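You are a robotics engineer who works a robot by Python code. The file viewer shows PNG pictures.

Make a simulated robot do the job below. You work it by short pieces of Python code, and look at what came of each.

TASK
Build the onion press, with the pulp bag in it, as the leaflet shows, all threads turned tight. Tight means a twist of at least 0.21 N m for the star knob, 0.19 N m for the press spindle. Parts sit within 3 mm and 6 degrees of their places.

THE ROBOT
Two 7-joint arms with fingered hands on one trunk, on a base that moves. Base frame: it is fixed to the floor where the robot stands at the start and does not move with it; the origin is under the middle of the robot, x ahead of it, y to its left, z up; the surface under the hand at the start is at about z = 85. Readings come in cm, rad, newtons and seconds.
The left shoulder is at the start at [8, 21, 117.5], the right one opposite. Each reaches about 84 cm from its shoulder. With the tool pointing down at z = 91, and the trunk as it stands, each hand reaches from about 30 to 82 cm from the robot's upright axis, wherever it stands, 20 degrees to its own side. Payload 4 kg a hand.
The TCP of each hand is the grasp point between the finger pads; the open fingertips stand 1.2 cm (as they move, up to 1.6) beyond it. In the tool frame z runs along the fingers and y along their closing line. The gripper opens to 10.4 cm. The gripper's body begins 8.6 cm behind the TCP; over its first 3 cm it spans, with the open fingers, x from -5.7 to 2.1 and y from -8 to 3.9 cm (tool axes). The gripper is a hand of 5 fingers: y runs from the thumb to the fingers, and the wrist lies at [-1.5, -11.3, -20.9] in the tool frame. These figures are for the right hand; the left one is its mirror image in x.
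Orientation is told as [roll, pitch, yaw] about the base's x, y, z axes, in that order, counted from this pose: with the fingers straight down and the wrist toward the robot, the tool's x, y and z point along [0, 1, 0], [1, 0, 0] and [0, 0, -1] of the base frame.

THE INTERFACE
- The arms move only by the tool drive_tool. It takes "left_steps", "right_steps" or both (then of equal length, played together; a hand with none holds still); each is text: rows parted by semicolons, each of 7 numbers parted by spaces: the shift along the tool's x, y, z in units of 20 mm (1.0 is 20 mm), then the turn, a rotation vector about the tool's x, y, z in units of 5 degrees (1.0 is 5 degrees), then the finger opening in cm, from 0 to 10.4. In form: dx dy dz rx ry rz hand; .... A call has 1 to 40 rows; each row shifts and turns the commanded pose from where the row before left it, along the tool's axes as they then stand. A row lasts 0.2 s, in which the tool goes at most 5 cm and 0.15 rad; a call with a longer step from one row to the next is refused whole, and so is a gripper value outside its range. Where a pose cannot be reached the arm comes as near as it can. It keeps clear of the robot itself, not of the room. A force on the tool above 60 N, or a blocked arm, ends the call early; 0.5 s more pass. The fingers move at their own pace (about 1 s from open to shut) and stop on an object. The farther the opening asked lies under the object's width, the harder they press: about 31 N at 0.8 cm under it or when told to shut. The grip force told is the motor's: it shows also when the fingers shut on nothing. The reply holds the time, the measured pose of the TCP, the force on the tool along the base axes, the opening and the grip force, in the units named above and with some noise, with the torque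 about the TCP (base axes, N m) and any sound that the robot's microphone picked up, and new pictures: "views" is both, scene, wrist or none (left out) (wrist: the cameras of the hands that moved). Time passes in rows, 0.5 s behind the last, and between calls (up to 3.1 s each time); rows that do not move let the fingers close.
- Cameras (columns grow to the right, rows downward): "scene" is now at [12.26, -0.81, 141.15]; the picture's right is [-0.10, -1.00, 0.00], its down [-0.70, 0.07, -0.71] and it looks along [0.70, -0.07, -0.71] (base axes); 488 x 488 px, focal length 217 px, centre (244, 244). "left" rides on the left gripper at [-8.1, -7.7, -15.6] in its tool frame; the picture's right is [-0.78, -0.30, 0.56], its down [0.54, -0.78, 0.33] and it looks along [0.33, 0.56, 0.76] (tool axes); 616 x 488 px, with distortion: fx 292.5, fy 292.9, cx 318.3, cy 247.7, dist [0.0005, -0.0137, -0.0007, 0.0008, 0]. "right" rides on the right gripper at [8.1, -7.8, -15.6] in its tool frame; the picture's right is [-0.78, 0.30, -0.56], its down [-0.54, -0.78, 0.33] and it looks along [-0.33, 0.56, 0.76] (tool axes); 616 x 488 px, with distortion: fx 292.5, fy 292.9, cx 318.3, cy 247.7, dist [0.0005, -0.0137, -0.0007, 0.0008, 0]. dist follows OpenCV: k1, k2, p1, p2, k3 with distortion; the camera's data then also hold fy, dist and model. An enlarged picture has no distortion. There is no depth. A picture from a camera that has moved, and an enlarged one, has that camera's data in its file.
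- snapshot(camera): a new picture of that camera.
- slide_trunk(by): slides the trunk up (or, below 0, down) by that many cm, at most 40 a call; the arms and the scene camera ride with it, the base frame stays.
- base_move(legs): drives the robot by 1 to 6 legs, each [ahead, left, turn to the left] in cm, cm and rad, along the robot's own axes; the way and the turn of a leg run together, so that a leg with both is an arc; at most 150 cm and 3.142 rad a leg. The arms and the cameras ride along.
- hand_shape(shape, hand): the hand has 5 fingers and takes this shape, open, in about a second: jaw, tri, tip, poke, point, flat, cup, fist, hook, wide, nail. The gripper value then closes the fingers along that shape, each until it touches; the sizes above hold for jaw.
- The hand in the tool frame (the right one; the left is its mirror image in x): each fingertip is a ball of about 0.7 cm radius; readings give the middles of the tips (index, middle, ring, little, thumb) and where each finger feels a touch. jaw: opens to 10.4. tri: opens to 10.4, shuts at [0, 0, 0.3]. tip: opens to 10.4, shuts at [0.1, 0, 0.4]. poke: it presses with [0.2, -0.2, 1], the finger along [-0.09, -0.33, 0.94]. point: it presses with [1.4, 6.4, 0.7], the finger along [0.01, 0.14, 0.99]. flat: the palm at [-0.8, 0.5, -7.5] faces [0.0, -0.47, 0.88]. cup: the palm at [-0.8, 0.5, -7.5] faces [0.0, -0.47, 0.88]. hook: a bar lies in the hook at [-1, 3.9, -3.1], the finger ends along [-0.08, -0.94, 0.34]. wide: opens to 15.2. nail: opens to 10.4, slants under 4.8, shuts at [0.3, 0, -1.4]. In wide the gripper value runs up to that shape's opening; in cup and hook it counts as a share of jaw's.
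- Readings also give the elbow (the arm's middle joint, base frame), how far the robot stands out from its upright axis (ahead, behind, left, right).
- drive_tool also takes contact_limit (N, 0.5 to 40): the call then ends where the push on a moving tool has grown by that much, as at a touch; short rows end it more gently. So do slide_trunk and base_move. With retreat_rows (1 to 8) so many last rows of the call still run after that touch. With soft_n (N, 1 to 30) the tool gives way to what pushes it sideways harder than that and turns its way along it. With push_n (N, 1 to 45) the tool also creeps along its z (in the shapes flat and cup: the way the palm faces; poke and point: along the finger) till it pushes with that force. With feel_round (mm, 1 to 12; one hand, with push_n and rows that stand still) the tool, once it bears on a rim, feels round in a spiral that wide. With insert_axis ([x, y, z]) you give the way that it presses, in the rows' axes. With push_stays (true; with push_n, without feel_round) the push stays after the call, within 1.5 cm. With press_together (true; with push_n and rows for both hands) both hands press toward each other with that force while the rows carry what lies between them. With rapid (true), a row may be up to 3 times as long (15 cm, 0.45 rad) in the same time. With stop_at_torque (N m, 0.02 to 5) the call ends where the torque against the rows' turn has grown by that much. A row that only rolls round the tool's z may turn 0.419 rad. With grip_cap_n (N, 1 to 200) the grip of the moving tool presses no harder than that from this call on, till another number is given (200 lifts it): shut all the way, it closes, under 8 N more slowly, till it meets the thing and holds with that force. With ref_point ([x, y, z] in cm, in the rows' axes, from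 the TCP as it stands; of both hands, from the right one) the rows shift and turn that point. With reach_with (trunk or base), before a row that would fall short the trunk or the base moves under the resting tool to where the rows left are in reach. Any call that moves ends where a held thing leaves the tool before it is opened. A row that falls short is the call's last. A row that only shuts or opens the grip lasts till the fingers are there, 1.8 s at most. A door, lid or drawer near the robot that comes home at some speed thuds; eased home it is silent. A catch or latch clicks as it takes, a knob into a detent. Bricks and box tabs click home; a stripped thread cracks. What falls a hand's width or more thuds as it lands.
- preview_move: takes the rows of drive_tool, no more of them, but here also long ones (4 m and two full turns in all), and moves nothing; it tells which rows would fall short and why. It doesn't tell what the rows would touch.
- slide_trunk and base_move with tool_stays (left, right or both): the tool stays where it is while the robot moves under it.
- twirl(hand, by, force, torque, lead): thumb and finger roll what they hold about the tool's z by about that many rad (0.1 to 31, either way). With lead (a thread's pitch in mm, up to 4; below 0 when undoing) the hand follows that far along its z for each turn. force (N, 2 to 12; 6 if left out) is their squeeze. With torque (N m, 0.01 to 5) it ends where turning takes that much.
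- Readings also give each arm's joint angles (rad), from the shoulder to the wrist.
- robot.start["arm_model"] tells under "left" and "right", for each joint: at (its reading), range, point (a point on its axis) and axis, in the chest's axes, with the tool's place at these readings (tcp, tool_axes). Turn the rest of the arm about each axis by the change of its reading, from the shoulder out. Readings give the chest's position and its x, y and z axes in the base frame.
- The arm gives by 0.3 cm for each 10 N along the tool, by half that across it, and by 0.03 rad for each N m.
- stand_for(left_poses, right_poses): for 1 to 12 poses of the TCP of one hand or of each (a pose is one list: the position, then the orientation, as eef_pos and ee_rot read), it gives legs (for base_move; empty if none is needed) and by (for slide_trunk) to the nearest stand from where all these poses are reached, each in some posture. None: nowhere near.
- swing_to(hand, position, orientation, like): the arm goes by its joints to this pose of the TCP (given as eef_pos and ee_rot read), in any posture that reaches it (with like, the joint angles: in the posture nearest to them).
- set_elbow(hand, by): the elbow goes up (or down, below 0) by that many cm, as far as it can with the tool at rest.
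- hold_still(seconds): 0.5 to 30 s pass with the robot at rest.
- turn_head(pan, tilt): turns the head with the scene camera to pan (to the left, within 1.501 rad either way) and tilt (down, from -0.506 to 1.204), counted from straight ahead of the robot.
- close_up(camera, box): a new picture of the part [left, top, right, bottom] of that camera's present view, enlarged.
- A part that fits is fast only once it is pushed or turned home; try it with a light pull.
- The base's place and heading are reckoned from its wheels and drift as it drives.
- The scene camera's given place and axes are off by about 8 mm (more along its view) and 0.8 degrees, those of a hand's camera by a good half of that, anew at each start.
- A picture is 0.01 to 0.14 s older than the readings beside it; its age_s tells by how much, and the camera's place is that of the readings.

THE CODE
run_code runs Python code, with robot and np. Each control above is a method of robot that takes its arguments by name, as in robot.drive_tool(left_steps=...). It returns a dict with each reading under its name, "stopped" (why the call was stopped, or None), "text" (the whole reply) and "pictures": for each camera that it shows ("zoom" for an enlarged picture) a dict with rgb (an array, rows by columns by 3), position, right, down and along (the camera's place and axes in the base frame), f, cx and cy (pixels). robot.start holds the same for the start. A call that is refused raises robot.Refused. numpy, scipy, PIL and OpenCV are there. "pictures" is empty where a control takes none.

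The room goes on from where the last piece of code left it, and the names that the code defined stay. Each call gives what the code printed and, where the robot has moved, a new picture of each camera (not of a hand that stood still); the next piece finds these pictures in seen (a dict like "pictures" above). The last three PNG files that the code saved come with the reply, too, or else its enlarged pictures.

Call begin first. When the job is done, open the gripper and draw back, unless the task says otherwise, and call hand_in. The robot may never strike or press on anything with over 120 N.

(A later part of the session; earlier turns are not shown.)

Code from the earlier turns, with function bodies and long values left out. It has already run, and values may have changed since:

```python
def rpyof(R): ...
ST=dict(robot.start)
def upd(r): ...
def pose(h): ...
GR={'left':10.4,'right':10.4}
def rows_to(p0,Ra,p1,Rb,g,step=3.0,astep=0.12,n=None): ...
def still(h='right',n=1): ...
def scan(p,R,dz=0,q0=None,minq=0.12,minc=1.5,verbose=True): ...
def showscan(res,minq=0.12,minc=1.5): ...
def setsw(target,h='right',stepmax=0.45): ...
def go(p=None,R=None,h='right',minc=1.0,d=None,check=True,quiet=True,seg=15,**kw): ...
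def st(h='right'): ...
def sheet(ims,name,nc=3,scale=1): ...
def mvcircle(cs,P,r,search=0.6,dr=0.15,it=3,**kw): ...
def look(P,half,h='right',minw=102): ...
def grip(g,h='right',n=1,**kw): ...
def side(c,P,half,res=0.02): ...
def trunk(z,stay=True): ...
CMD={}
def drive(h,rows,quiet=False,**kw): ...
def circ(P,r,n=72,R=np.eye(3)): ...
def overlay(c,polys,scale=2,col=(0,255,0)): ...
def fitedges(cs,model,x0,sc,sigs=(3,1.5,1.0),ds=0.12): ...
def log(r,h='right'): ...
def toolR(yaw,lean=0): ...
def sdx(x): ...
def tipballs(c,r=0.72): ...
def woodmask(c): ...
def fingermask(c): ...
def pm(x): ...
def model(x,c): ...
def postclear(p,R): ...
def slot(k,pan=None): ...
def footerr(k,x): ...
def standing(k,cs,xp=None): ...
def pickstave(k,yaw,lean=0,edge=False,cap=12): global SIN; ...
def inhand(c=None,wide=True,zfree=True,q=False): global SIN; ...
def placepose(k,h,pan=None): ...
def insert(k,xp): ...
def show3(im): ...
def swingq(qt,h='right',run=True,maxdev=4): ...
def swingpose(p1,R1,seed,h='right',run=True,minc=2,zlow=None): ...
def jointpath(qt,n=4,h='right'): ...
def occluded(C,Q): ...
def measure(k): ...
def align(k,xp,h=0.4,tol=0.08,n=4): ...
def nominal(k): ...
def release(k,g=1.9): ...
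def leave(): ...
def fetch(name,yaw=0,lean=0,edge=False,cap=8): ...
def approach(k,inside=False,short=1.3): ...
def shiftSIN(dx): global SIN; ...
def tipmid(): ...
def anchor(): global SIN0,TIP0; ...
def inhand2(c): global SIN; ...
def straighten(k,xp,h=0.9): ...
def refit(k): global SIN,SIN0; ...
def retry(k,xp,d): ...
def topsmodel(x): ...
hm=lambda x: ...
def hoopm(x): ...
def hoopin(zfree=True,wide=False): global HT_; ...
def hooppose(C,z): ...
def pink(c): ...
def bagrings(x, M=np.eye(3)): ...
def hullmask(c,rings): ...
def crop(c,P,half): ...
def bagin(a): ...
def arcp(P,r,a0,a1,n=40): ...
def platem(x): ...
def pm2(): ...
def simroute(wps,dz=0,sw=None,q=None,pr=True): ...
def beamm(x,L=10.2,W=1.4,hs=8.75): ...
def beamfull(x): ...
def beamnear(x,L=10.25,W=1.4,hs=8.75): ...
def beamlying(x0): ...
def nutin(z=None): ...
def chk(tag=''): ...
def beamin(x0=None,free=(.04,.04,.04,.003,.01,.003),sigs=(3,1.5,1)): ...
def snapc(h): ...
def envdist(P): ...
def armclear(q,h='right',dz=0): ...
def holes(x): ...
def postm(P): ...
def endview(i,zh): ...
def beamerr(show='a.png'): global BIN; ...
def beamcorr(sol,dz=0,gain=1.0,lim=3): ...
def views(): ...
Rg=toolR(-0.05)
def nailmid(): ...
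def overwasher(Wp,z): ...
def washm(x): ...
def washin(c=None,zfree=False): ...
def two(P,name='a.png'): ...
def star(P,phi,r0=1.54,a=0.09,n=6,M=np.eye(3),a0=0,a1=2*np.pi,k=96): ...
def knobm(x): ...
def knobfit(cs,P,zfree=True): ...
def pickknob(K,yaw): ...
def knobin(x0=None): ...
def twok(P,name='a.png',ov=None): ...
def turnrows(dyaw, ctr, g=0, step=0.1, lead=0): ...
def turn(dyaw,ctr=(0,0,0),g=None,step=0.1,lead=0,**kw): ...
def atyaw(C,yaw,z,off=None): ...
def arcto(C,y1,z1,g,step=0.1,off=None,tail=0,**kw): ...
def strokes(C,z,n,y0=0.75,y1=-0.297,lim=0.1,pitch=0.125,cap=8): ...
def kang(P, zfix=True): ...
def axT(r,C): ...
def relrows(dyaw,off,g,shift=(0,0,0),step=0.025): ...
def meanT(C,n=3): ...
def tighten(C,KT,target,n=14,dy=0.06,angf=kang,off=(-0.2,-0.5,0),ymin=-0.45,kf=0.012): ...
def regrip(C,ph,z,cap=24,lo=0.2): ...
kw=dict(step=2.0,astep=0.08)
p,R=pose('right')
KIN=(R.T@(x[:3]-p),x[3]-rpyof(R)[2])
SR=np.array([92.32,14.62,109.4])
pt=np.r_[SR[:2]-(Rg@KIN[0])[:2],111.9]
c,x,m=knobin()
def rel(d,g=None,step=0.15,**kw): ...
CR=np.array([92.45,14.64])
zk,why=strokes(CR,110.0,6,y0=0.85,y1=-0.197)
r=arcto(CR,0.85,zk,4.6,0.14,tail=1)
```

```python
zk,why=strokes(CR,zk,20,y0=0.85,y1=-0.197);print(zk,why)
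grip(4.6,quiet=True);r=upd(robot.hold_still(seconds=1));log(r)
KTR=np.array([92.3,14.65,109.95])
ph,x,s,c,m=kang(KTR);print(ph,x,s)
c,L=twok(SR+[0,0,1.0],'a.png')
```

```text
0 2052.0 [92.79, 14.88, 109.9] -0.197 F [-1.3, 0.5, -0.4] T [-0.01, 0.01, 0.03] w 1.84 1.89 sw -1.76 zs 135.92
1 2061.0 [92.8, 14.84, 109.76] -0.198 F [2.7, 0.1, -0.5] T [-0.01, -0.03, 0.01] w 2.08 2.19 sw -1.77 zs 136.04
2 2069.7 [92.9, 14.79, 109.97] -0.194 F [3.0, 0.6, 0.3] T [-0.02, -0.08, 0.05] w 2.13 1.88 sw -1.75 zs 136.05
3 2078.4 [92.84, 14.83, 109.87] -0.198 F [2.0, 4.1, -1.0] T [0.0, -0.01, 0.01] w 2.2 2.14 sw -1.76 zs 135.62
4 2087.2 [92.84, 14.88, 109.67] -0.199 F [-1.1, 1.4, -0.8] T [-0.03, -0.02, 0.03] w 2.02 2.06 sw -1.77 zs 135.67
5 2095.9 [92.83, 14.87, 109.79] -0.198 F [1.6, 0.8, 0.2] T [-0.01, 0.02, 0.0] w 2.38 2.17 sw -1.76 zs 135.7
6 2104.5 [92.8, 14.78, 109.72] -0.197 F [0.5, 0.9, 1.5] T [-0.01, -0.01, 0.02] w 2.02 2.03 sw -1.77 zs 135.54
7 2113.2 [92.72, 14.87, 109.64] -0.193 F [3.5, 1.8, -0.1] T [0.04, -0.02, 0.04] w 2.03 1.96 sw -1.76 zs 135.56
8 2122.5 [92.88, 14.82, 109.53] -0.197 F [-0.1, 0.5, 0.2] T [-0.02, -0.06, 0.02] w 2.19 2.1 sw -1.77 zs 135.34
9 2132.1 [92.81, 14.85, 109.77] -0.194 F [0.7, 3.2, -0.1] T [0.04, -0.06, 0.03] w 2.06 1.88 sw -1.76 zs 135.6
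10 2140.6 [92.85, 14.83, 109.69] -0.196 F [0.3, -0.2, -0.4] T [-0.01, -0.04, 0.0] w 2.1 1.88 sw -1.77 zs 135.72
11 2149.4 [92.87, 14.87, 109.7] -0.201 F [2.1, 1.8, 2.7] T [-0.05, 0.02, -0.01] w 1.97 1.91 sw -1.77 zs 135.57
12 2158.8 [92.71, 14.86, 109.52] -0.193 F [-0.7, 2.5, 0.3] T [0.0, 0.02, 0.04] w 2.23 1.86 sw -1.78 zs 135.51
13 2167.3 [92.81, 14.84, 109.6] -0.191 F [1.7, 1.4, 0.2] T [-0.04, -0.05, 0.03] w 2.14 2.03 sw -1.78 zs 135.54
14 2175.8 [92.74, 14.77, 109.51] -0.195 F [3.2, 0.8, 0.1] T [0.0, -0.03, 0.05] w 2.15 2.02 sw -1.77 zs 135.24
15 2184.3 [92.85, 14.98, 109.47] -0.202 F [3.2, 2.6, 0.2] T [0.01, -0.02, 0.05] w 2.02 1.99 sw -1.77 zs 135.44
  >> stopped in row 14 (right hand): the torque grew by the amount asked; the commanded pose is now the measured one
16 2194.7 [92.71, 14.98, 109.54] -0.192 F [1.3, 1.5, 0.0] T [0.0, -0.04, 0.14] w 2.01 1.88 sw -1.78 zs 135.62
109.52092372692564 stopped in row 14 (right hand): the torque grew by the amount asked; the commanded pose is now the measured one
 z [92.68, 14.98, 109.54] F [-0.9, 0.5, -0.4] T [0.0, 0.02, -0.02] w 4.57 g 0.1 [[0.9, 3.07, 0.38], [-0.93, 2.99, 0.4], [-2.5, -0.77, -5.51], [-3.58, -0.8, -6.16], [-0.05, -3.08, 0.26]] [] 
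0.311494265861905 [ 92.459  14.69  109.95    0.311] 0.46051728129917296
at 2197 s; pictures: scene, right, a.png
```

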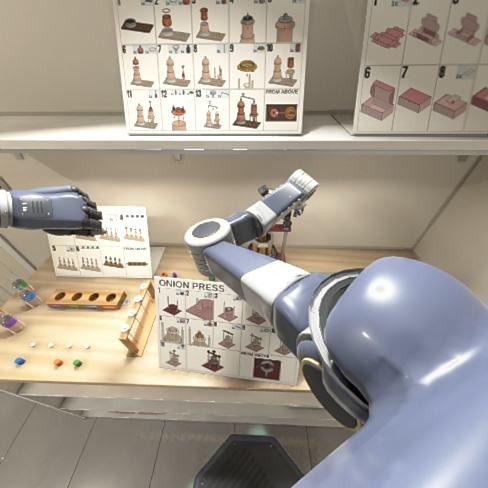

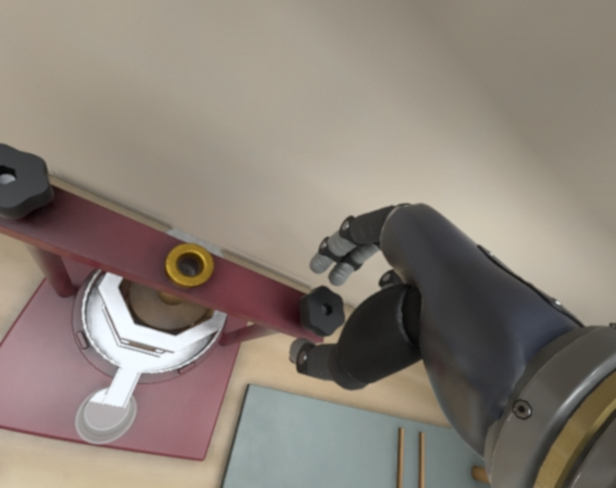

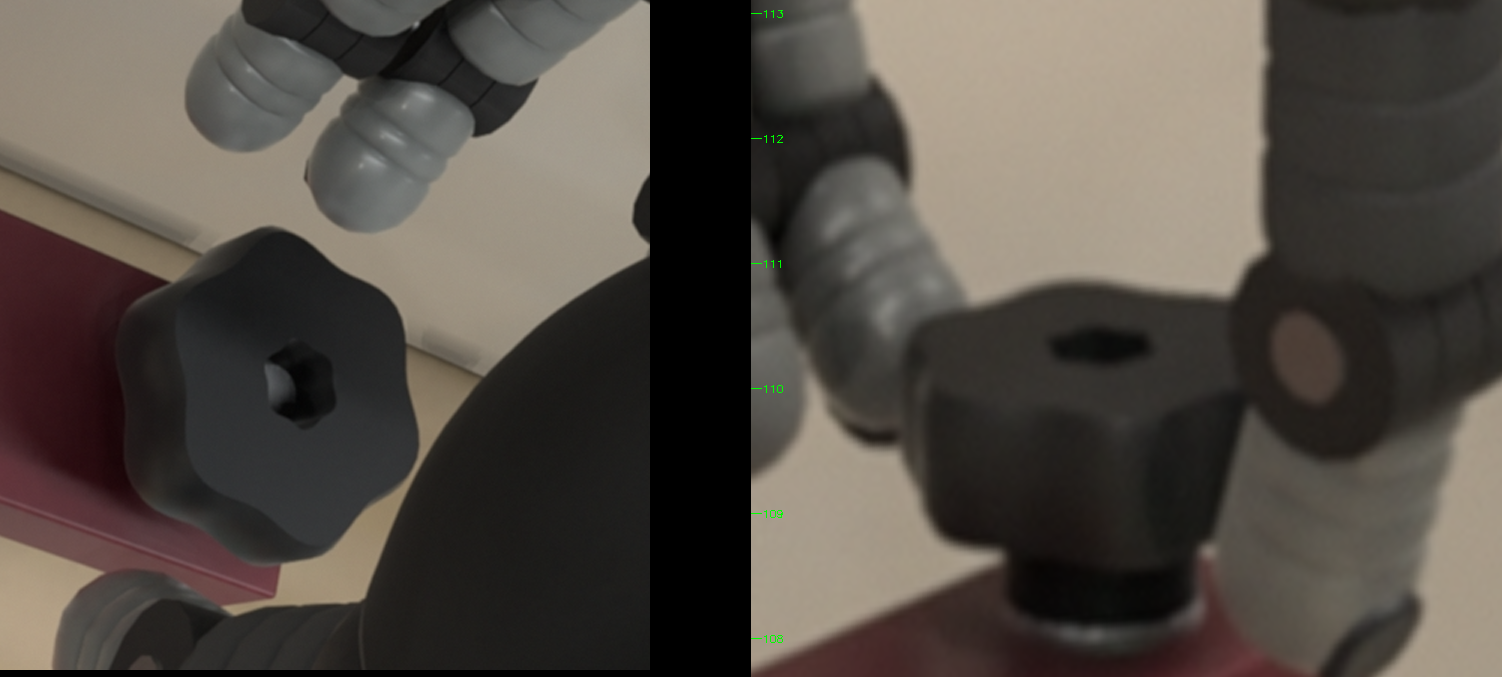

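```python
regrip(CR,ph,109.55,lo=0.3);st()
o=tighten(CR,KTR,0.30,n=24)
```

```text
fine [0.001 0.023 0.03 ] 1.2386918170585026
 z [92.38, 15.05, 109.5] F [0.1, 0.4, -0.1] T [0.02, 0.0, -0.08] w 1.51 g 23.7 [[1.09, 0.86, 0.42], [-0.8, 1.29, 0.41], [-2.45, -0.62, -6.07], [-3.61, -0.68, -6.72], [0.08, -2.41, 0.34]] ['[[0.74, 0.41, 0.31], [-0.72, 0.84, 0.34], -, -, [-0.17, -1.94, 0.27]]'] 
right pos [ 92.38  15.05 109.5 ] rot [0.001 0.002 1.236] F [0.1, 0.4, -0.1] w 1.51 g 23.7 | sw -1.81 qm 0.29(j6) clr [12.9 11.4  3.3  3.3] zs 135.96
yaw 1.180 knob 0.304 (0.40) T 0.026 [-2.3  1.1 -0. ] [92.28, 15.13, 109.58] w 1.35 g 24.0 
yaw 1.122 knob 0.264 (0.39) T 0.128 [-4.9  1.7  0.2] [92.31, 15.12, 109.46] w 1.38 g 24.2 
yaw 1.061 knob 0.228 (0.41) T 0.107 [-1.1  1.8 -0.5] [92.43, 15.11, 109.47] w 1.31 g 23.8 
yaw 1.001 knob 0.122 (0.36) T 0.126 [-1.   1.6 -0.1] [92.44, 15.22, 109.46] w 1.42 g 23.7 
yaw 0.945 knob 0.120 (0.36) T 0.113 [-2.6  4.1 -0.2] [92.38, 15.25, 109.45] w 1.43 g 24.1 
yaw 0.883 knob 0.128 (0.37) T 0.046 [-3.   3.1 -0.2] [92.26, 15.23, 109.51] w 1.37 g 24.2 
yaw 0.820 knob 0.091 (0.35) T 0.180 [-3.7  3.5 -0. ] [92.12, 15.4, 109.44] w 1.4 g 23.5 
yaw 0.756 knob 0.039 (0.39) T 0.069 [-0.9  3.4  0.2] [92.36, 15.23, 109.5] w 1.35 g 24.1 
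yaw 0.705 knob 0.005 (0.37) T 0.210 [-0.6  2.4  0.3] [92.45, 15.25, 109.52] w 1.36 g 23.7 
yaw 0.647 knob 0.988 (0.37) T 0.243 [0.8 1.9 0.2] [92.55, 15.3, 109.49] w 1.38 g 24.0 
yaw 0.581 knob 0.847 (0.36) T 0.172 [2.1 2.3 0.1] [92.5, 15.31, 109.56] w 1.39 g 24.0 
yaw 0.521 knob 0.851 (0.36) T 0.154 [-1.2  2.1  0.6] [92.57, 15.33, 109.52] w 1.36 g 24.5 
yaw 0.463 knob 0.841 (0.35) T 0.176 [-1.6  3.  -0.3] [92.62, 15.28, 109.48] w 1.44 g 24.0 
yaw 0.404 knob 0.794 (0.36) T 0.255 [-1.5  2.4  0.3] [92.55, 15.46, 109.44] w 1.42 g 24.0 
yaw 0.345 knob 0.740 (0.36) T 0.263 [ 1.2  2.7 -0.1] [92.57, 15.46, 109.44] w 1.47 g 23.9 
yaw 0.279 knob 0.673 (0.37) T 0.261 [ 0.9  2.8 -0.3] [92.61, 15.34, 109.53] w 1.47 g 23.4 
yaw 0.225 knob 0.633 (0.37) T 0.296 [3.1 2.4 0.2] [92.63, 15.34, 109.53] w 1.47 g 24.0 
yaw 0.166 knob 0.580 (0.37) T 0.316 [-0.3  3.4 -0.2] [92.68, 15.37, 109.5] w 1.47 g 24.2
at 2248 s; pictures: scene, right, 2416_zoom.png, 2421_zoom.png, 2426_zoom.png
```

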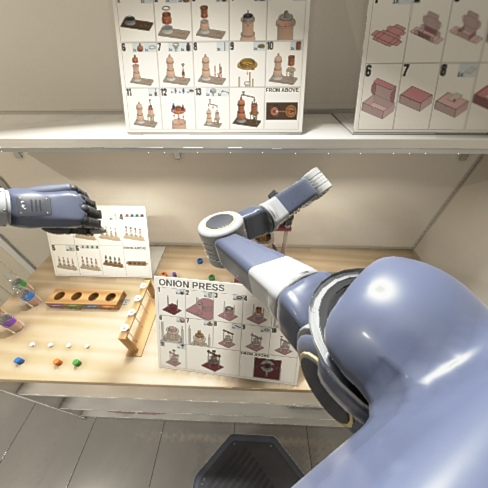

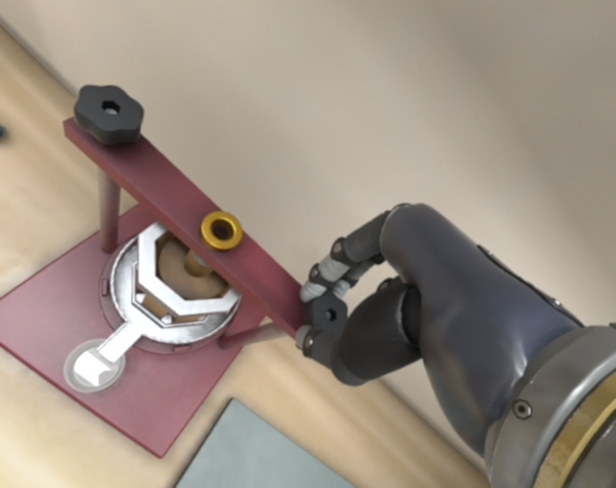

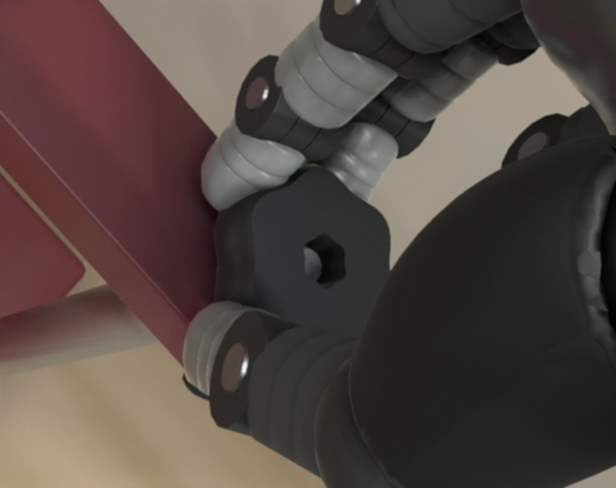

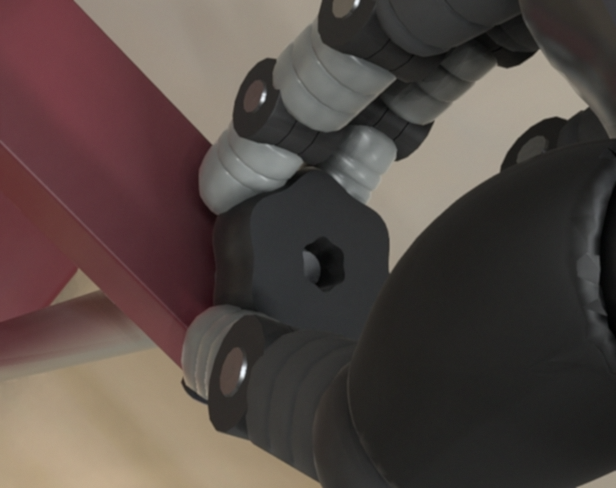

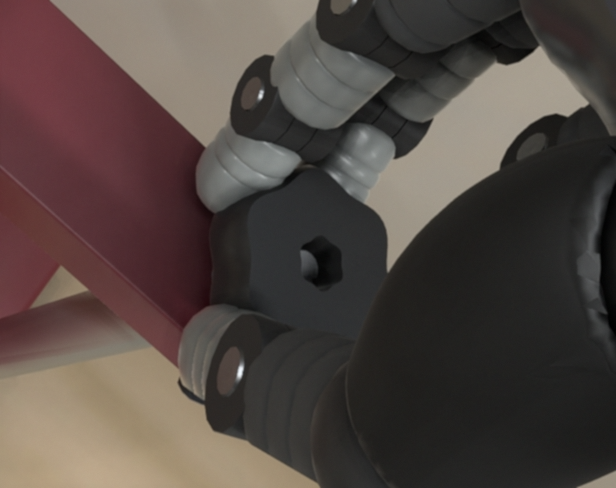

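```python
r=grip(5.0,n=2,grip_cap_n=8,quiet=True);log(r)
r=rel([-0.2,-0.4,2.2],step=0.6,contact_limit=4);log(r);CMD.pop('right',None)
still();ph,x,s,c,m=kang(KTR);print('right knob angle',ph,x,s);PHR=ph
kw=dict(step=2.5,astep=0.1)
go([86,14,111.7],Rg,minc=0.5,**kw);go([78,6,107],Rg,**kw);go([72,-8,104],toolR(-0.2),**kw)
trunk(133);setsw(-1.5)
SV=[]
for p_,y_ in (([72,-26,100],-0.5),([72,-35,98],-0.9),([77,-30,97],-0.7)):
    go(p_,toolR(y_),**kw);still();st();SV.append(look([80.3,-38.3,91],7))
sheet([c['rgb'] for c in SV],'a.png',3)
sheet([side(c,[80.3,-38.3,91],(5,6),0.02) for c in SV],'b.png',3)
```

```text
z [92.74, 15.33, 109.51] F [0.4, -0.4, 0.4] T [0.01, -0.02, -0.02] w 5.01 g 0.0 [[0.98, 3.13, 0.38], [-0.84, 3.2, 0.32], [-2.47, -0.68, -5.63], [-3.66, -0.72, -6.29], [-0.12, -3.41, 0.31]] [] 
 z [92.53, 14.98, 111.7] F [0.3, -0.8, 0.7] T [0.0, 0.01, 0.01] w 5.01 g 0.1 [[0.98, 3.13, 0.38], [-0.84, 3.2, 0.32], [-2.47, -0.68, -5.63], [-3.59, -0.87, -6.24], [-0.12, -3.41, 0.31]] [] 
right knob angle 0.5948937179336423 [ 92.273  14.62  109.95    0.595] 0.43408183980186055
swivel -1.59
right pos [ 71.94 -25.96 100.02] rot [ 0.    -0.006 -0.502] F [-1.4, 0.2, -0.1] w 5.01 g 0.1 | sw -1.61 qm 0.66(j1) clr [11.4  9.9 11.7 16.4] zs 133.17
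right pos [ 71.8  -34.96  98.11] rot [-0.002 -0.003 -0.9  ] F [0.4, -0.4, 0.1] w 5.01 g 0.2 | sw -1.65 qm 0.45(j1) clr [13.4 11.9 13.7  8.1] zs 133.2
right pos [ 77.15 -29.92  97.  ] rot [-0.005  0.001 -0.7  ] F [-0.8, -1.0, 0.7] w 5.01 g 0.1 | sw -1.62 qm 0.56(j1) clr [11.4  9.9 11.7 12.9] zs 133.13
at 2265 s; pictures: scene, right, left, a.png, b.png
```

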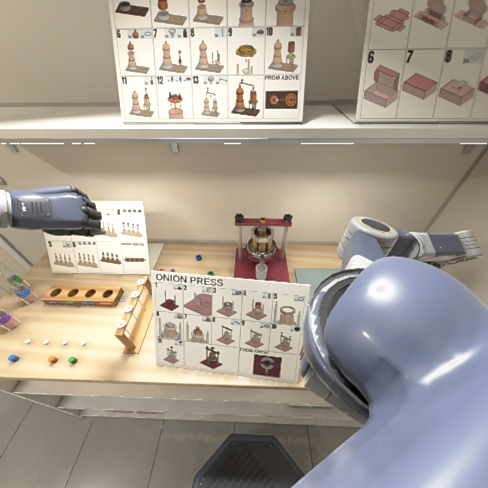

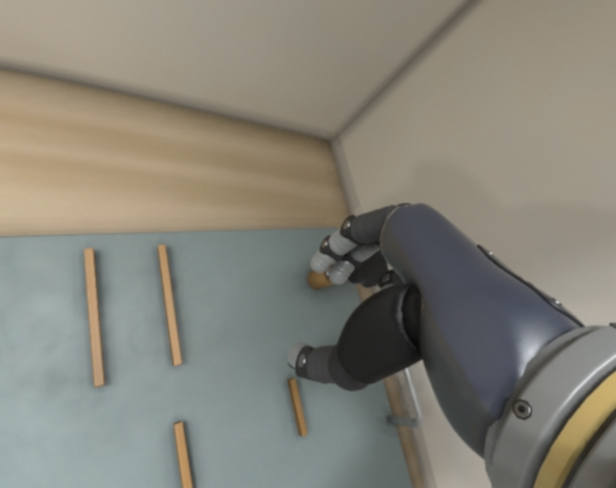

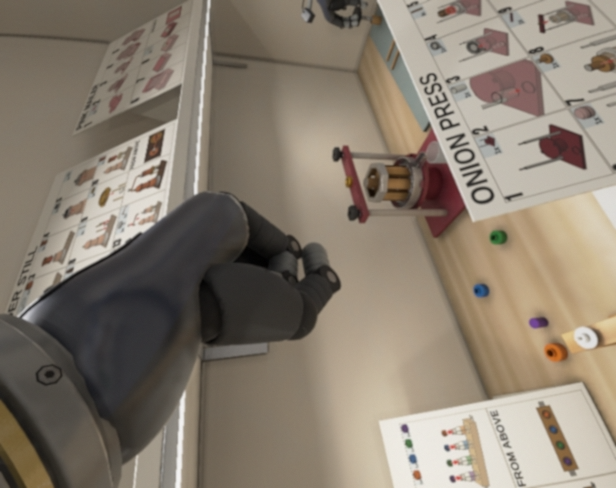

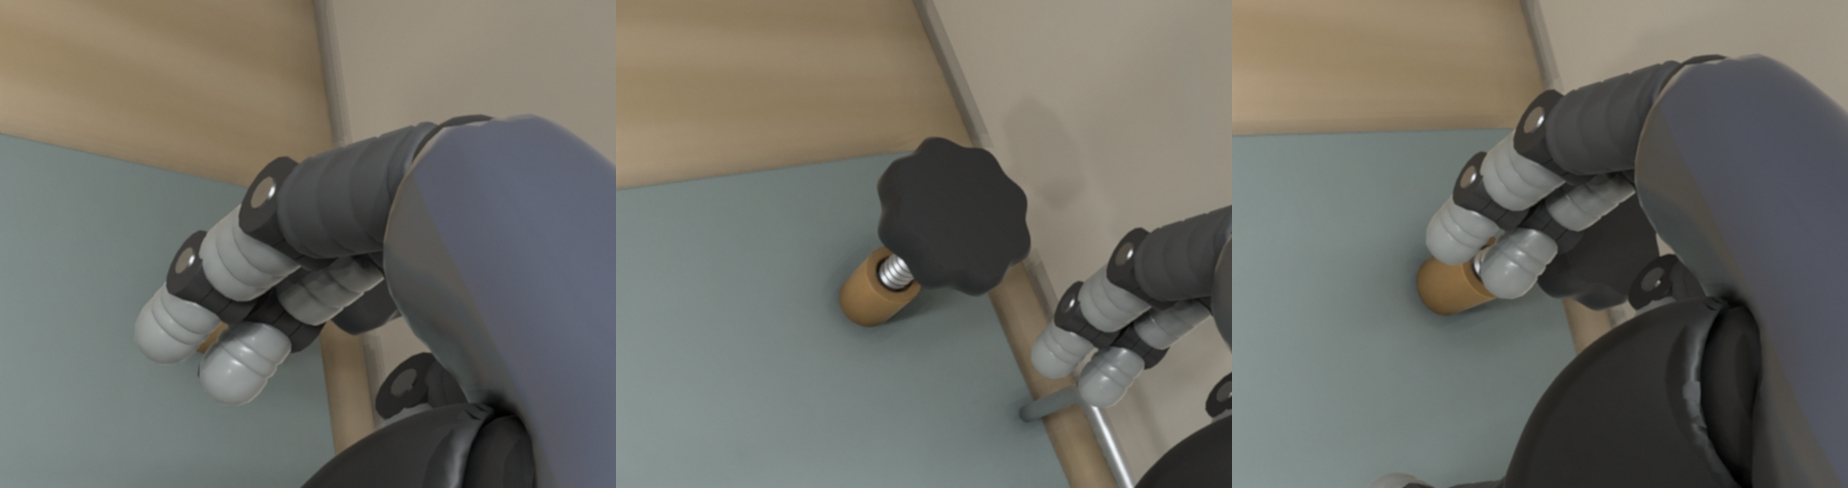

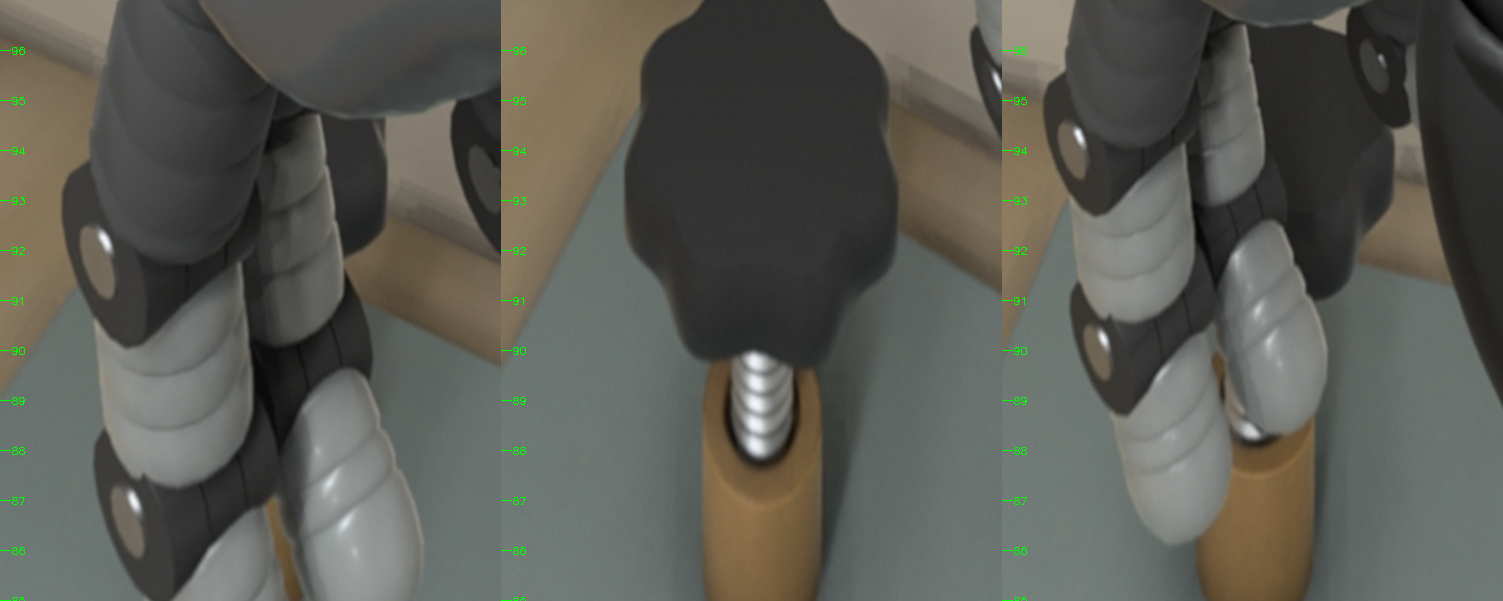

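```python
SV=[SV[1]]
for p_,y_ in (([66,-32,93],-0.9),([60,-30,89],-0.3),([76,-22,93],-1.4)):
    try:
        if y_==-1.4: go([68,-26,97],toolR(-0.9),**kw)
        go(p_,toolR(y_),**kw);still();st();SV.append(look([80.3,-38.3,91],6))
    except RuntimeError as e: print(e)
sheet([c['rgb'] for c in SV],'a.png',2)
sheet([side(c,[80.3,-38.3,91],(4,6),0.02) for c in SV],'b.png',4)
```

```text
right pos [ 66.03 -32.07  92.99] rot [ 0.   0.  -0.9] F [0.6, 0.1, -0.6] w 5.01 g 0.1 | sw -1.61 qm 0.52(j1) clr [10.4  8.9 10.7  9.5] zs 133.09
right pos [ 59.96 -29.92  89.14] rot [-0.002  0.001 -0.299] F [-1.3, -0.3, 0.7] w 5.01 g 0.0 | sw -1.69 qm 0.25(j1) clr [13.8 12.3 14.1  5.6] zs 133.28
right pos [ 75.98 -21.79  93.03] rot [ 0.005  0.003 -1.403] F [0.4, -0.1, -0.1] w 5.01 g 0.1 | sw -1.57 qm 0.80(j3) clr [7.4 5.9 7.  9.5] zs 133.18
at 2274 s; pictures: scene, right, a.png, b.png
```

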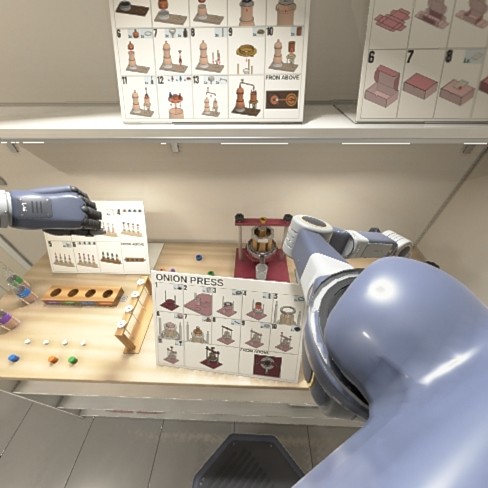

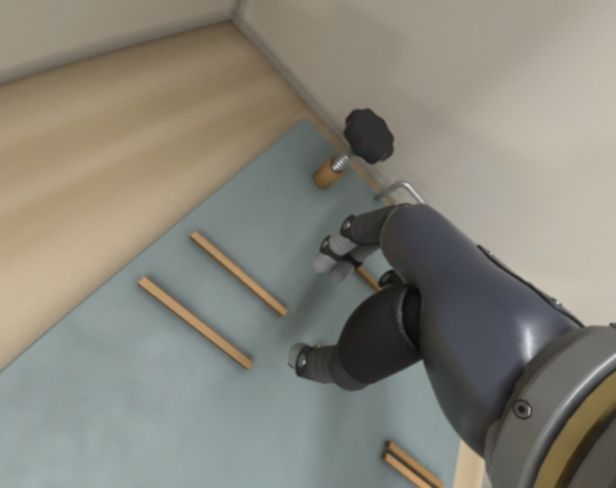

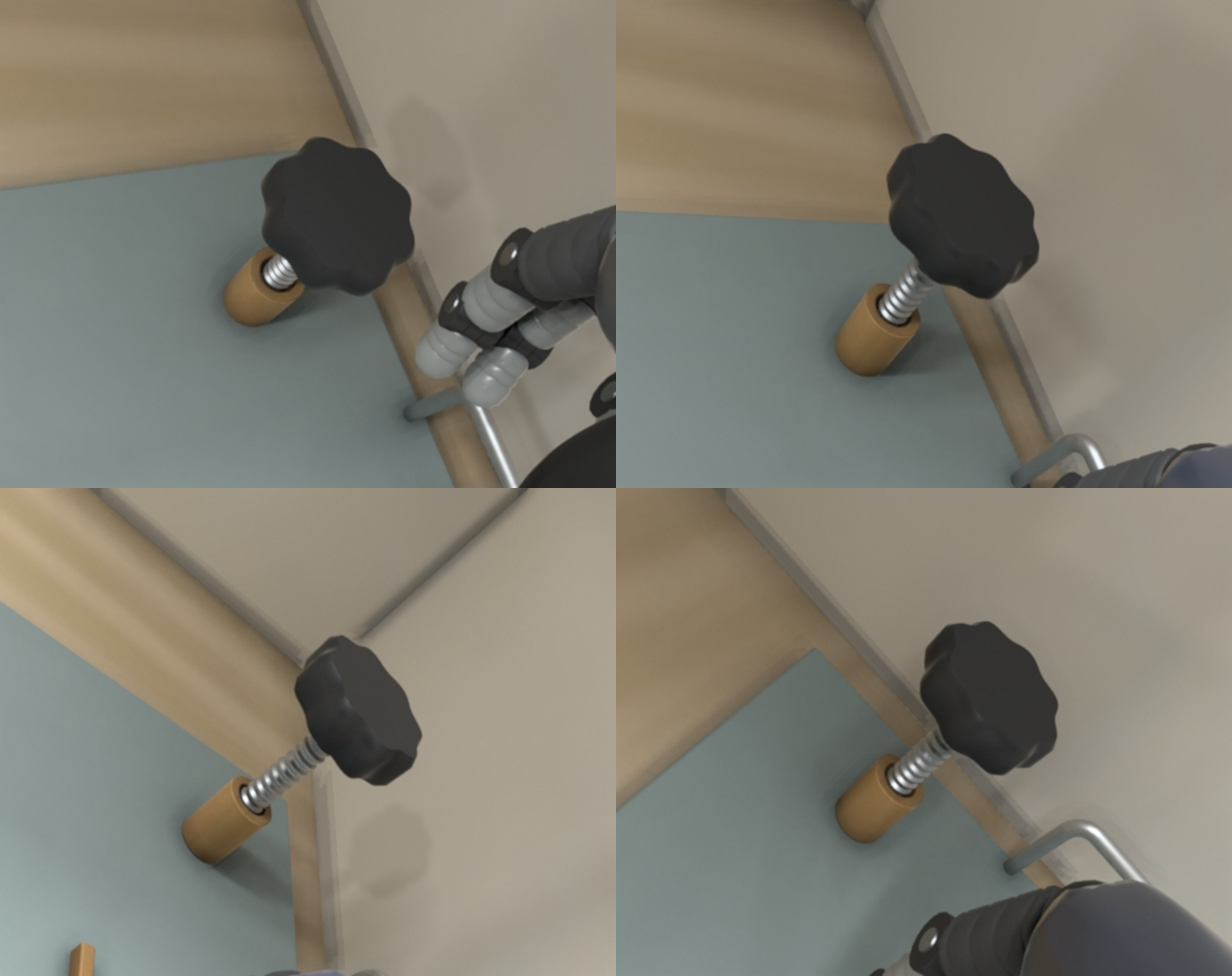

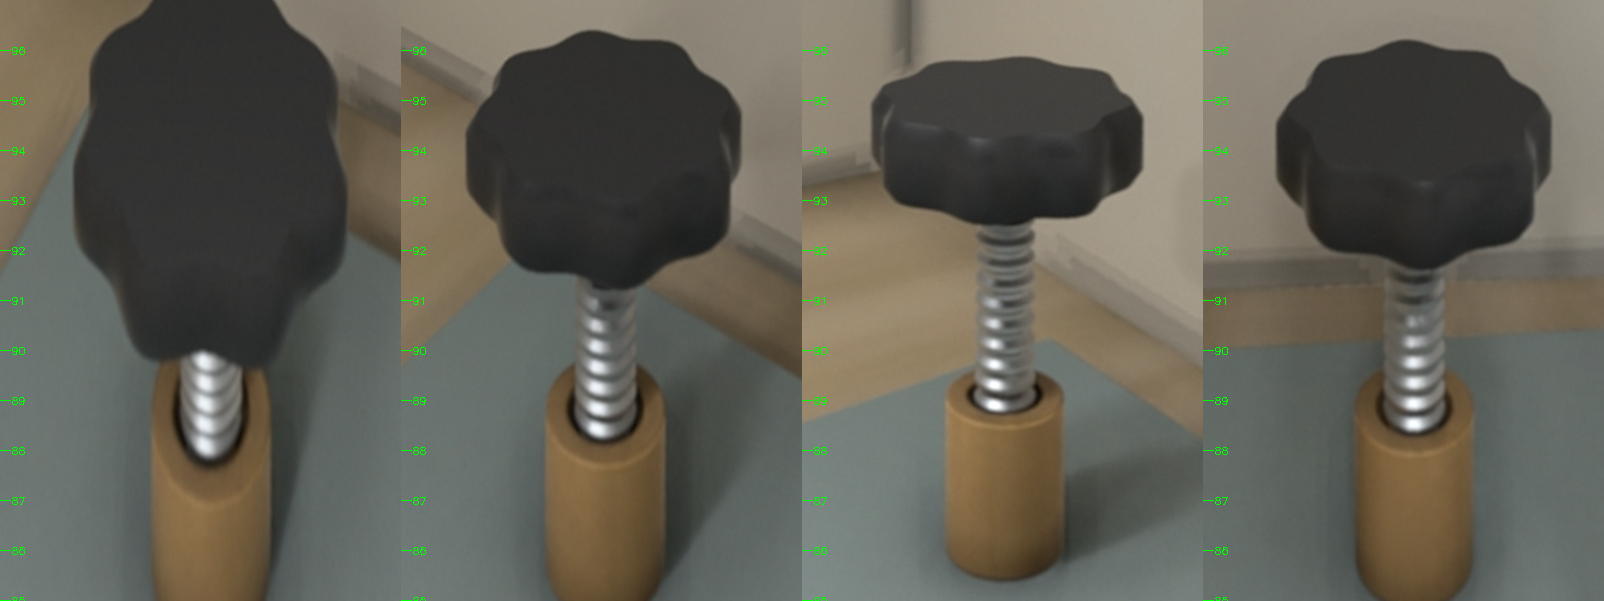

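```python
def spm(x): return [star(x[:3],x[3],x[4],x[5],n=8,k=128)]
best=None
for ph in np.arange(0,np.pi/4,np.pi/16):
    x,s=fitedges(SV,spm,[80.4,-38.4,95.15,ph,2.6,0.12],[.08,.08,.08,.04,0,0],sigs=(4,2))
    if best is None or s>best[1]: best=(x,s)
SP,s=fitedges(SV,spm,best[0],[.02,.02,.02,.02,.02,.01],sigs=(1.5,1));print(SP,s)
HO=mvcircle(SV,[80.4,-38.4,89.25],1.18,0.4,dr=0.03);print(HO)
sheet([overlay(c,spm(SP)+[star(SP[:3]-[0,0,1.6],SP[3],SP[4],SP[5],n=8,k=128),circ(HO[0],HO[1])],1) for c in SV],'a.png',2)
print(ST['chest position'][2])
for lam in (0.61,):
  for z in (117.4,112.6):
    for dz in (-3,2,7):
        for yw in (0.0,0.4,0.8,1.2,1.6):
            print(lam,z,dz,yw,showscan(scan(np.array([92.93,23.45,z]),toolR(yw,lam),dz)))
for dz in (-6,-2,2):
    for yw in (-0.8,-0.4,0.0,0.4):
        print('pick',dz,yw,showscan(scan(np.array([80.4,-38.4,94.7]),toolR(yw,0.61),dz)))
```

```text
[ 79.887 -37.951  95.115   0.763   2.595   0.118] 0.2610410631771898
(array([ 80.096, -38.205,  89.099]), 1.165, [0.081, 0.04, 0.06, 0.081])
133.18
0.61 117.4 -3 0.0 ccccccccccc.........cccccccccccc
0.61 117.4 -3 0.4 ccccccccccc..........ccccccccccc
0.61 117.4 -3 0.8 cccc+++++++...........+++++++ccc
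0.61 117.4 -3 1.2 ccccccccccc..........ccccccccccc
0.61 117.4 -3 1.6 cc....ccccc..........ccccccccccc
0.61 117.4 2 0.0 ccccccccccc........ccccccccccccc
0.61 117.4 2 0.4 cccccccccccc........cccccccccccc
0.61 117.4 2 0.8 cc+++++++++.........+++++++++ccc
0.61 117.4 2 1.2 cccccccccccc.........ccccccccccc
0.61 117.4 2 1.6 cccccccccccc.........ccccccccccc
0.61 117.4 7 0.0 ccccccccccc........ccccccccccccc
0.61 117.4 7 0.4 ccccccccccccc......ccccccccccccc
0.61 117.4 7 0.8 +++++++++++++.......++++++++++++
0.61 117.4 7 1.2 cccccccccccc.......ccccccccccccc
0.61 117.4 7 1.6 ccccccccccccc.........cccccccccc
0.61 112.6 -3 0.0 cc+#######+........++#####+ccccc
0.61 112.6 -3 0.4 ccc#######++........++#####ccccc
0.61 112.6 -3 0.8 ccc+######+.........++######cccc
0.61 112.6 -3 1.2 ccccc#####++.........+#######+cc
0.61 112.6 -3 1.6 ccccc+++##++.........+#######+cc
0.61 112.6 2 0.0 c+########+........++######+cccc
0.61 112.6 2 0.4 c+#########++......++#######cccc
0.61 112.6 2 0.8 cc+########++.......+########+cc
0.61 112.6 2 1.2 ccc+#######+.......++########+cc
0.61 112.6 2 1.6 cccc+++##++++.........+#######+c
0.61 112.6 7 0.0 ##########.........+++#######+++
0.61 112.6 7 0.4 ############+.......+########+++
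0.61 112.6 7 0.8 ###########+.......+############
0.61 112.6 7 1.2 #########++.......++############
0.61 112.6 7 1.6 +++######++...........++#######+
pick -6 -0.8 
pick -6 -0.4 ########++++.......+++...+++++++
pick -6 0.0 +++########+...................+
pick -6 0.4 
pick -2 -0.8 
pick -2 -0.4 ................................
pick -2 0.0 ++++++++++++.................+++
pick -2 0.4 
pick 2 -0.8 
pick 2 -0.4 
pick 2 0.0 
pick 2 0.4
at 2274 s; pictures: a.png
```

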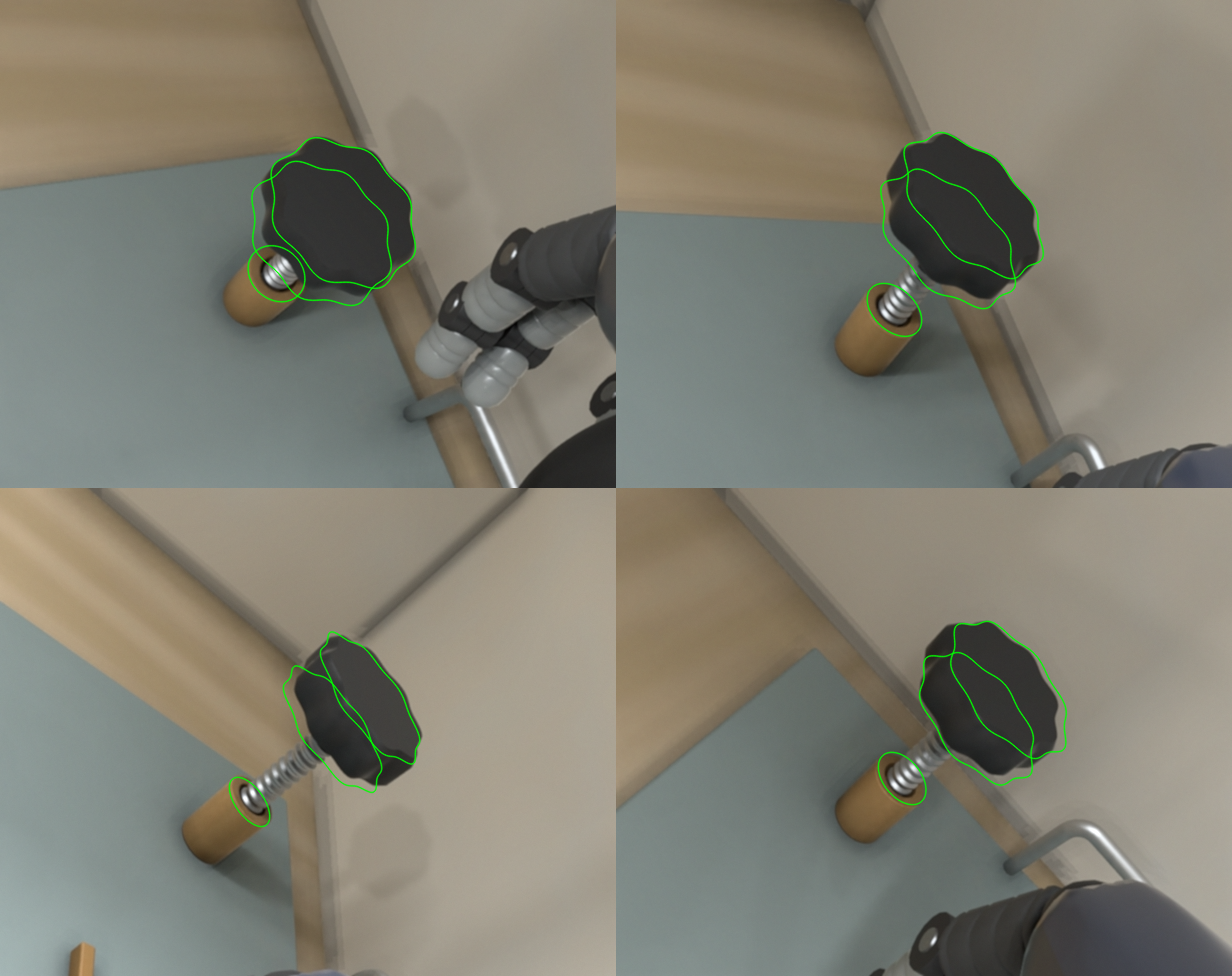

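```python
lam=0.8
for dz in (-10,-7,-4):
    for yw in (-0.4,-0.2,0.0,0.2,0.4):
        res=scan(np.array([80.1,-38.2,94.6]),toolR(yw,lam),dz)
        print('pick',dz,yw,showscan(res),[np.round(r_[3],2) for r_ in res if abs(r_[0]+1.6)<0.1][:1])
for z in (117.6,112.4):
    for dz in (0,5):
        for yw in (0.2,0.6,1.0,1.4,1.8):
            res=scan(np.array([92.93,23.45,z]),toolR(yw,lam),dz)
            print(z,dz,yw,showscan(res),[(np.round(r_[3],2),round(r_[2],1)) for r_ in res if abs(r_[0]+1.6)<0.1][:1])
```

```text
pick -10 -0.4 ###++c++###........+........+++# [array([ 1.24,  1.34,  1.6 ,  0.57, -1.6 , -0.38, -0.89])]
pick -10 -0.2 +##++cc+####+.................++ [array([ 1.25,  1.36,  1.69,  0.68, -0.98, -0.43, -1.7 ])]
pick -10 0.0 +####++####+...................+ [array([ 1.31,  1.33,  1.59,  0.69, -0.63, -0.62, -2.06])]
pick -10 0.2 ++#########+.................... [array([ 1.4 ,  1.33,  1.58,  0.63, -0.5 , -0.8 , -2.29])]
pick -10 0.4 .++++######++................... [array([ 1.54,  1.36,  1.64,  0.49, -0.53, -0.93, -2.45])]
pick -7 -0.4 ####+++####.........+......++++# [array([ 1.28,  1.28,  1.56,  0.5 , -1.65, -0.35, -0.77])]
pick -7 -0.2 +###+++#####+.................++ [array([ 1.28,  1.31,  1.71,  0.61, -0.97, -0.37, -1.7 ])]
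pick -7 0.0 +##########+...................+ [array([ 1.34,  1.27,  1.56,  0.62, -0.55, -0.57, -2.07])]
pick -7 0.2 +++########+.................... [array([ 1.44,  1.27,  1.54,  0.56, -0.42, -0.75, -2.31])]
pick -7 0.4 .+++++++++++.................... [array([ 1.58,  1.3 ,  1.61,  0.4 , -0.47, -0.88, -2.47])]
pick -4 -0.4 ###########.........++++++++++++ [array([ 1.34,  1.25,  1.66,  0.36, -2.  , -0.3 , -0.5 ])]
pick -4 -0.2 +###########+.................++ [array([ 1.32,  1.26,  1.72,  0.52, -0.98, -0.3 , -1.68])]
pick -4 0.0 ++##########+..................+ [array([ 1.38,  1.26,  1.7 ,  0.53, -0.59, -0.48, -2.17])]
pick -4 0.2 +++#########+................... [array([ 1.48,  1.25,  1.68,  0.47, -0.49, -0.66, -2.39])]
pick -4 0.4 .+++++++++++.................... [array([ 1.65,  1.24,  1.56,  0.27, -0.42, -0.8 , -2.48])]
117.6 0 0.2 c+++++++++..........++++++++cccc [(array([-0.3 ,  1.54,  1.53,  1.33, -1.89, -0.67, -0.62]), np.float64(2.4))]
117.6 0 0.6 cc+#######++.........+######+ccc [(array([-0.3 ,  1.59,  1.59,  1.56, -1.08, -0.67, -1.68]), np.float64(4.6))]
117.6 0 1.0 ccc+######++.........+#######+cc [(array([-0.16,  1.59,  1.58,  1.64, -0.69, -1.09, -2.28]), np.float64(4.9))]
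117.6 0 1.4 cccc+++++++..........+++++++++cc [(array([ 0.07,  1.59,  1.58,  1.53, -0.61, -1.52, -2.59]), np.float64(2.9))]
117.6 0 1.8 ccc.....c..............ccccccccc [(array([ 0.3 ,  1.59,  1.59,  1.27, -0.64, -1.83, -2.81]), np.float64(0.6))]
117.6 5 0.2 ++++++++++..+......++++++++++cc+ [(array([-0.3 ,  1.45,  1.59,  1.32, -1.86, -0.59, -0.56]), np.float64(2.4))]
117.6 5 0.6 ###########+.......++#######+cc+ [(array([-0.3 ,  1.44,  1.61,  1.55, -0.92, -0.65, -1.69]), np.float64(4.6))]
117.6 5 1.0 +#########+.........+#########++ [(array([-0.16,  1.44,  1.62,  1.62, -0.52, -1.07, -2.3 ]), np.float64(4.9))]
117.6 5 1.4 ++++++++++...........+++++++++++ [(array([ 0.07,  1.46,  1.63,  1.52, -0.48, -1.48, -2.63]), np.float64(2.9))]
117.6 5 1.8 cccccccc...........c..cccccccccc [(array([ 0.31,  1.45,  1.59,  1.26, -0.52, -1.8 , -2.84]), np.float64(0.6))]
112.4 0 0.2 c+########..+......+#######ccccc [(array([-0.3 ,  1.44,  1.59,  1.32, -1.86, -0.59, -0.55]), np.float64(6.4))]
112.4 0 0.6 cc+########+.......++######+cccc [(array([-0.3 ,  1.43,  1.61,  1.55, -0.91, -0.65, -1.68]), np.float64(6.0))]
112.4 0 1.0 cc+#######+.........+#######+ccc [(array([-0.16,  1.43,  1.62,  1.62, -0.52, -1.07, -2.3 ]), np.float64(6.2))]
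112.4 0 1.4 cccc+###++...........#++++###+cc [(array([ 0.07,  1.46,  1.63,  1.52, -0.48, -1.48, -2.64]), np.float64(6.9))]
112.4 0 1.8 cccc++++..............+++#####cc [(array([ 0.31,  1.46,  1.61,  1.26, -0.54, -1.79, -2.85]), np.float64(5.8))]
112.4 5 0.2 ##########.........+########ccc+ [(array([-0.29,  1.35,  1.64,  1.28, -1.85, -0.53, -0.46]), np.float64(6.4))]
112.4 5 0.6 +##########+........+########+++ [(array([-0.28,  1.41,  1.76,  1.51, -0.77, -0.51, -1.85]), np.float64(6.0))]
112.4 5 1.0 +#########+.........+#########++ [(array([-0.16,  1.3 ,  1.67,  1.58, -0.37, -1.02, -2.33]), np.float64(6.2))]
112.4 5 1.4 +++#####+..........++##++++####+ [(array([ 0.07,  1.35,  1.69,  1.48, -0.37, -1.43, -2.69]), np.float64(6.9))]
112.4 5 1.8 ccc+++++...............########+ [(array([ 0.32,  1.4 ,  1.7 ,  1.22, -0.53, -1.72, -2.94]), np.float64(5.6))]
at 2274 s; pictures: none, as the robot has not moved
```

```python
lam=0.8
o,q=simroute([([74,-26,100],toolR(-0.5)),([75,-31,101],toolR(-0.1,lam))])
for dz,sw in ((-7,-1.3),(-9,-1.3),(-11,-1.2)):
    for yw in (-0.4,0.37):
        print(dz,sw,yw);simroute([([80.1,-38.2,99],toolR(yw,lam)),([80.1,-38.2,94.6],toolR(yw,lam))],dz,sw,q)
```

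```text
e 0.0 [ 1.2   1.41  1.79  1.04 -0.9  -1.04 -1.3 ] clr [ 8.4  6.9  8.1 10.1] qm 0.66 1 sw -1.46
  e 0.0 [ 0.99  1.16  1.59  1.17 -0.35 -0.7  -2.12] clr [ 4.7  3.2  5.  16.3] qm 0.69 1 sw -1.8
-7 -1.3 -0.4
  e 0.02 [ 1.25  1.42  1.78  0.58 -1.8  -0.35 -0.89] clr [8.1 7.  8.8 9.5] qm 0.49 3 sw -1.41
  e 0.01 [ 1.29  1.32  1.7   0.47 -1.85 -0.32 -0.72] clr [6.5 5.2 7.  9.5] qm 0.44 4 sw -1.5
-7 -1.3 0.37
  e 0.0 [ 1.51  1.44  1.84  0.54 -0.71 -0.91 -2.48] clr [ 9.6  8.7 10.5  9.6] qm 0.35 1 sw -1.35
  e 0.0 [ 1.57  1.35  1.86  0.43 -0.68 -0.83 -2.52] clr [12.5 12.  13.8  9.6] qm 0.3 1 sw -1.33
-9 -1.3 -0.4
  e 0.02 [ 1.23  1.45  1.76  0.62 -1.74 -0.39 -0.94] clr [6.9 5.9 7.7 9.5] qm 0.57 2 sw -1.43
  e 0.01 [ 1.27  1.35  1.71  0.53 -1.77 -0.34 -0.81] clr [5.3 4.3 6.1 9.5] qm 0.49 4 sw -1.49
-9 -1.3 0.37
  e 0.0 [ 1.5   1.48  1.84  0.58 -0.74 -0.93 -2.45] clr [8.6 7.8 9.6 9.6] qm 0.37 1 sw -1.34
  e 0.0 [ 1.54  1.39  1.86  0.49 -0.7  -0.86 -2.5 ] clr [11.4 11.1 12.9  9.6] qm 0.33 1 sw -1.33
-11 -1.2 -0.4
  e 0.01 [ 1.22  1.5   1.78  0.64 -1.76 -0.41 -0.97] clr [6.1 5.4 7.2 9.5] qm 0.47 2 sw -1.39
  e 0.01 [ 1.25  1.41  1.75  0.57 -1.77 -0.35 -0.88] clr [4.6 3.8 5.6 9.5] qm 0.54 4 sw -1.44
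-11 -1.2 0.37
  e 0.0 [ 1.49  1.54  1.92  0.61 -0.84 -0.94 -2.46] clr [ 9.   8.6 10.4  9.6] qm 0.38 1 sw -1.24
  e 0.0 [ 1.53  1.46  1.95  0.53 -0.8  -0.88 -2.51] clr [11.  11.  12.8  9.6] qm 0.34 1 sw -1.23
at 2274 s; pictures: none, as the robot has not moved
```

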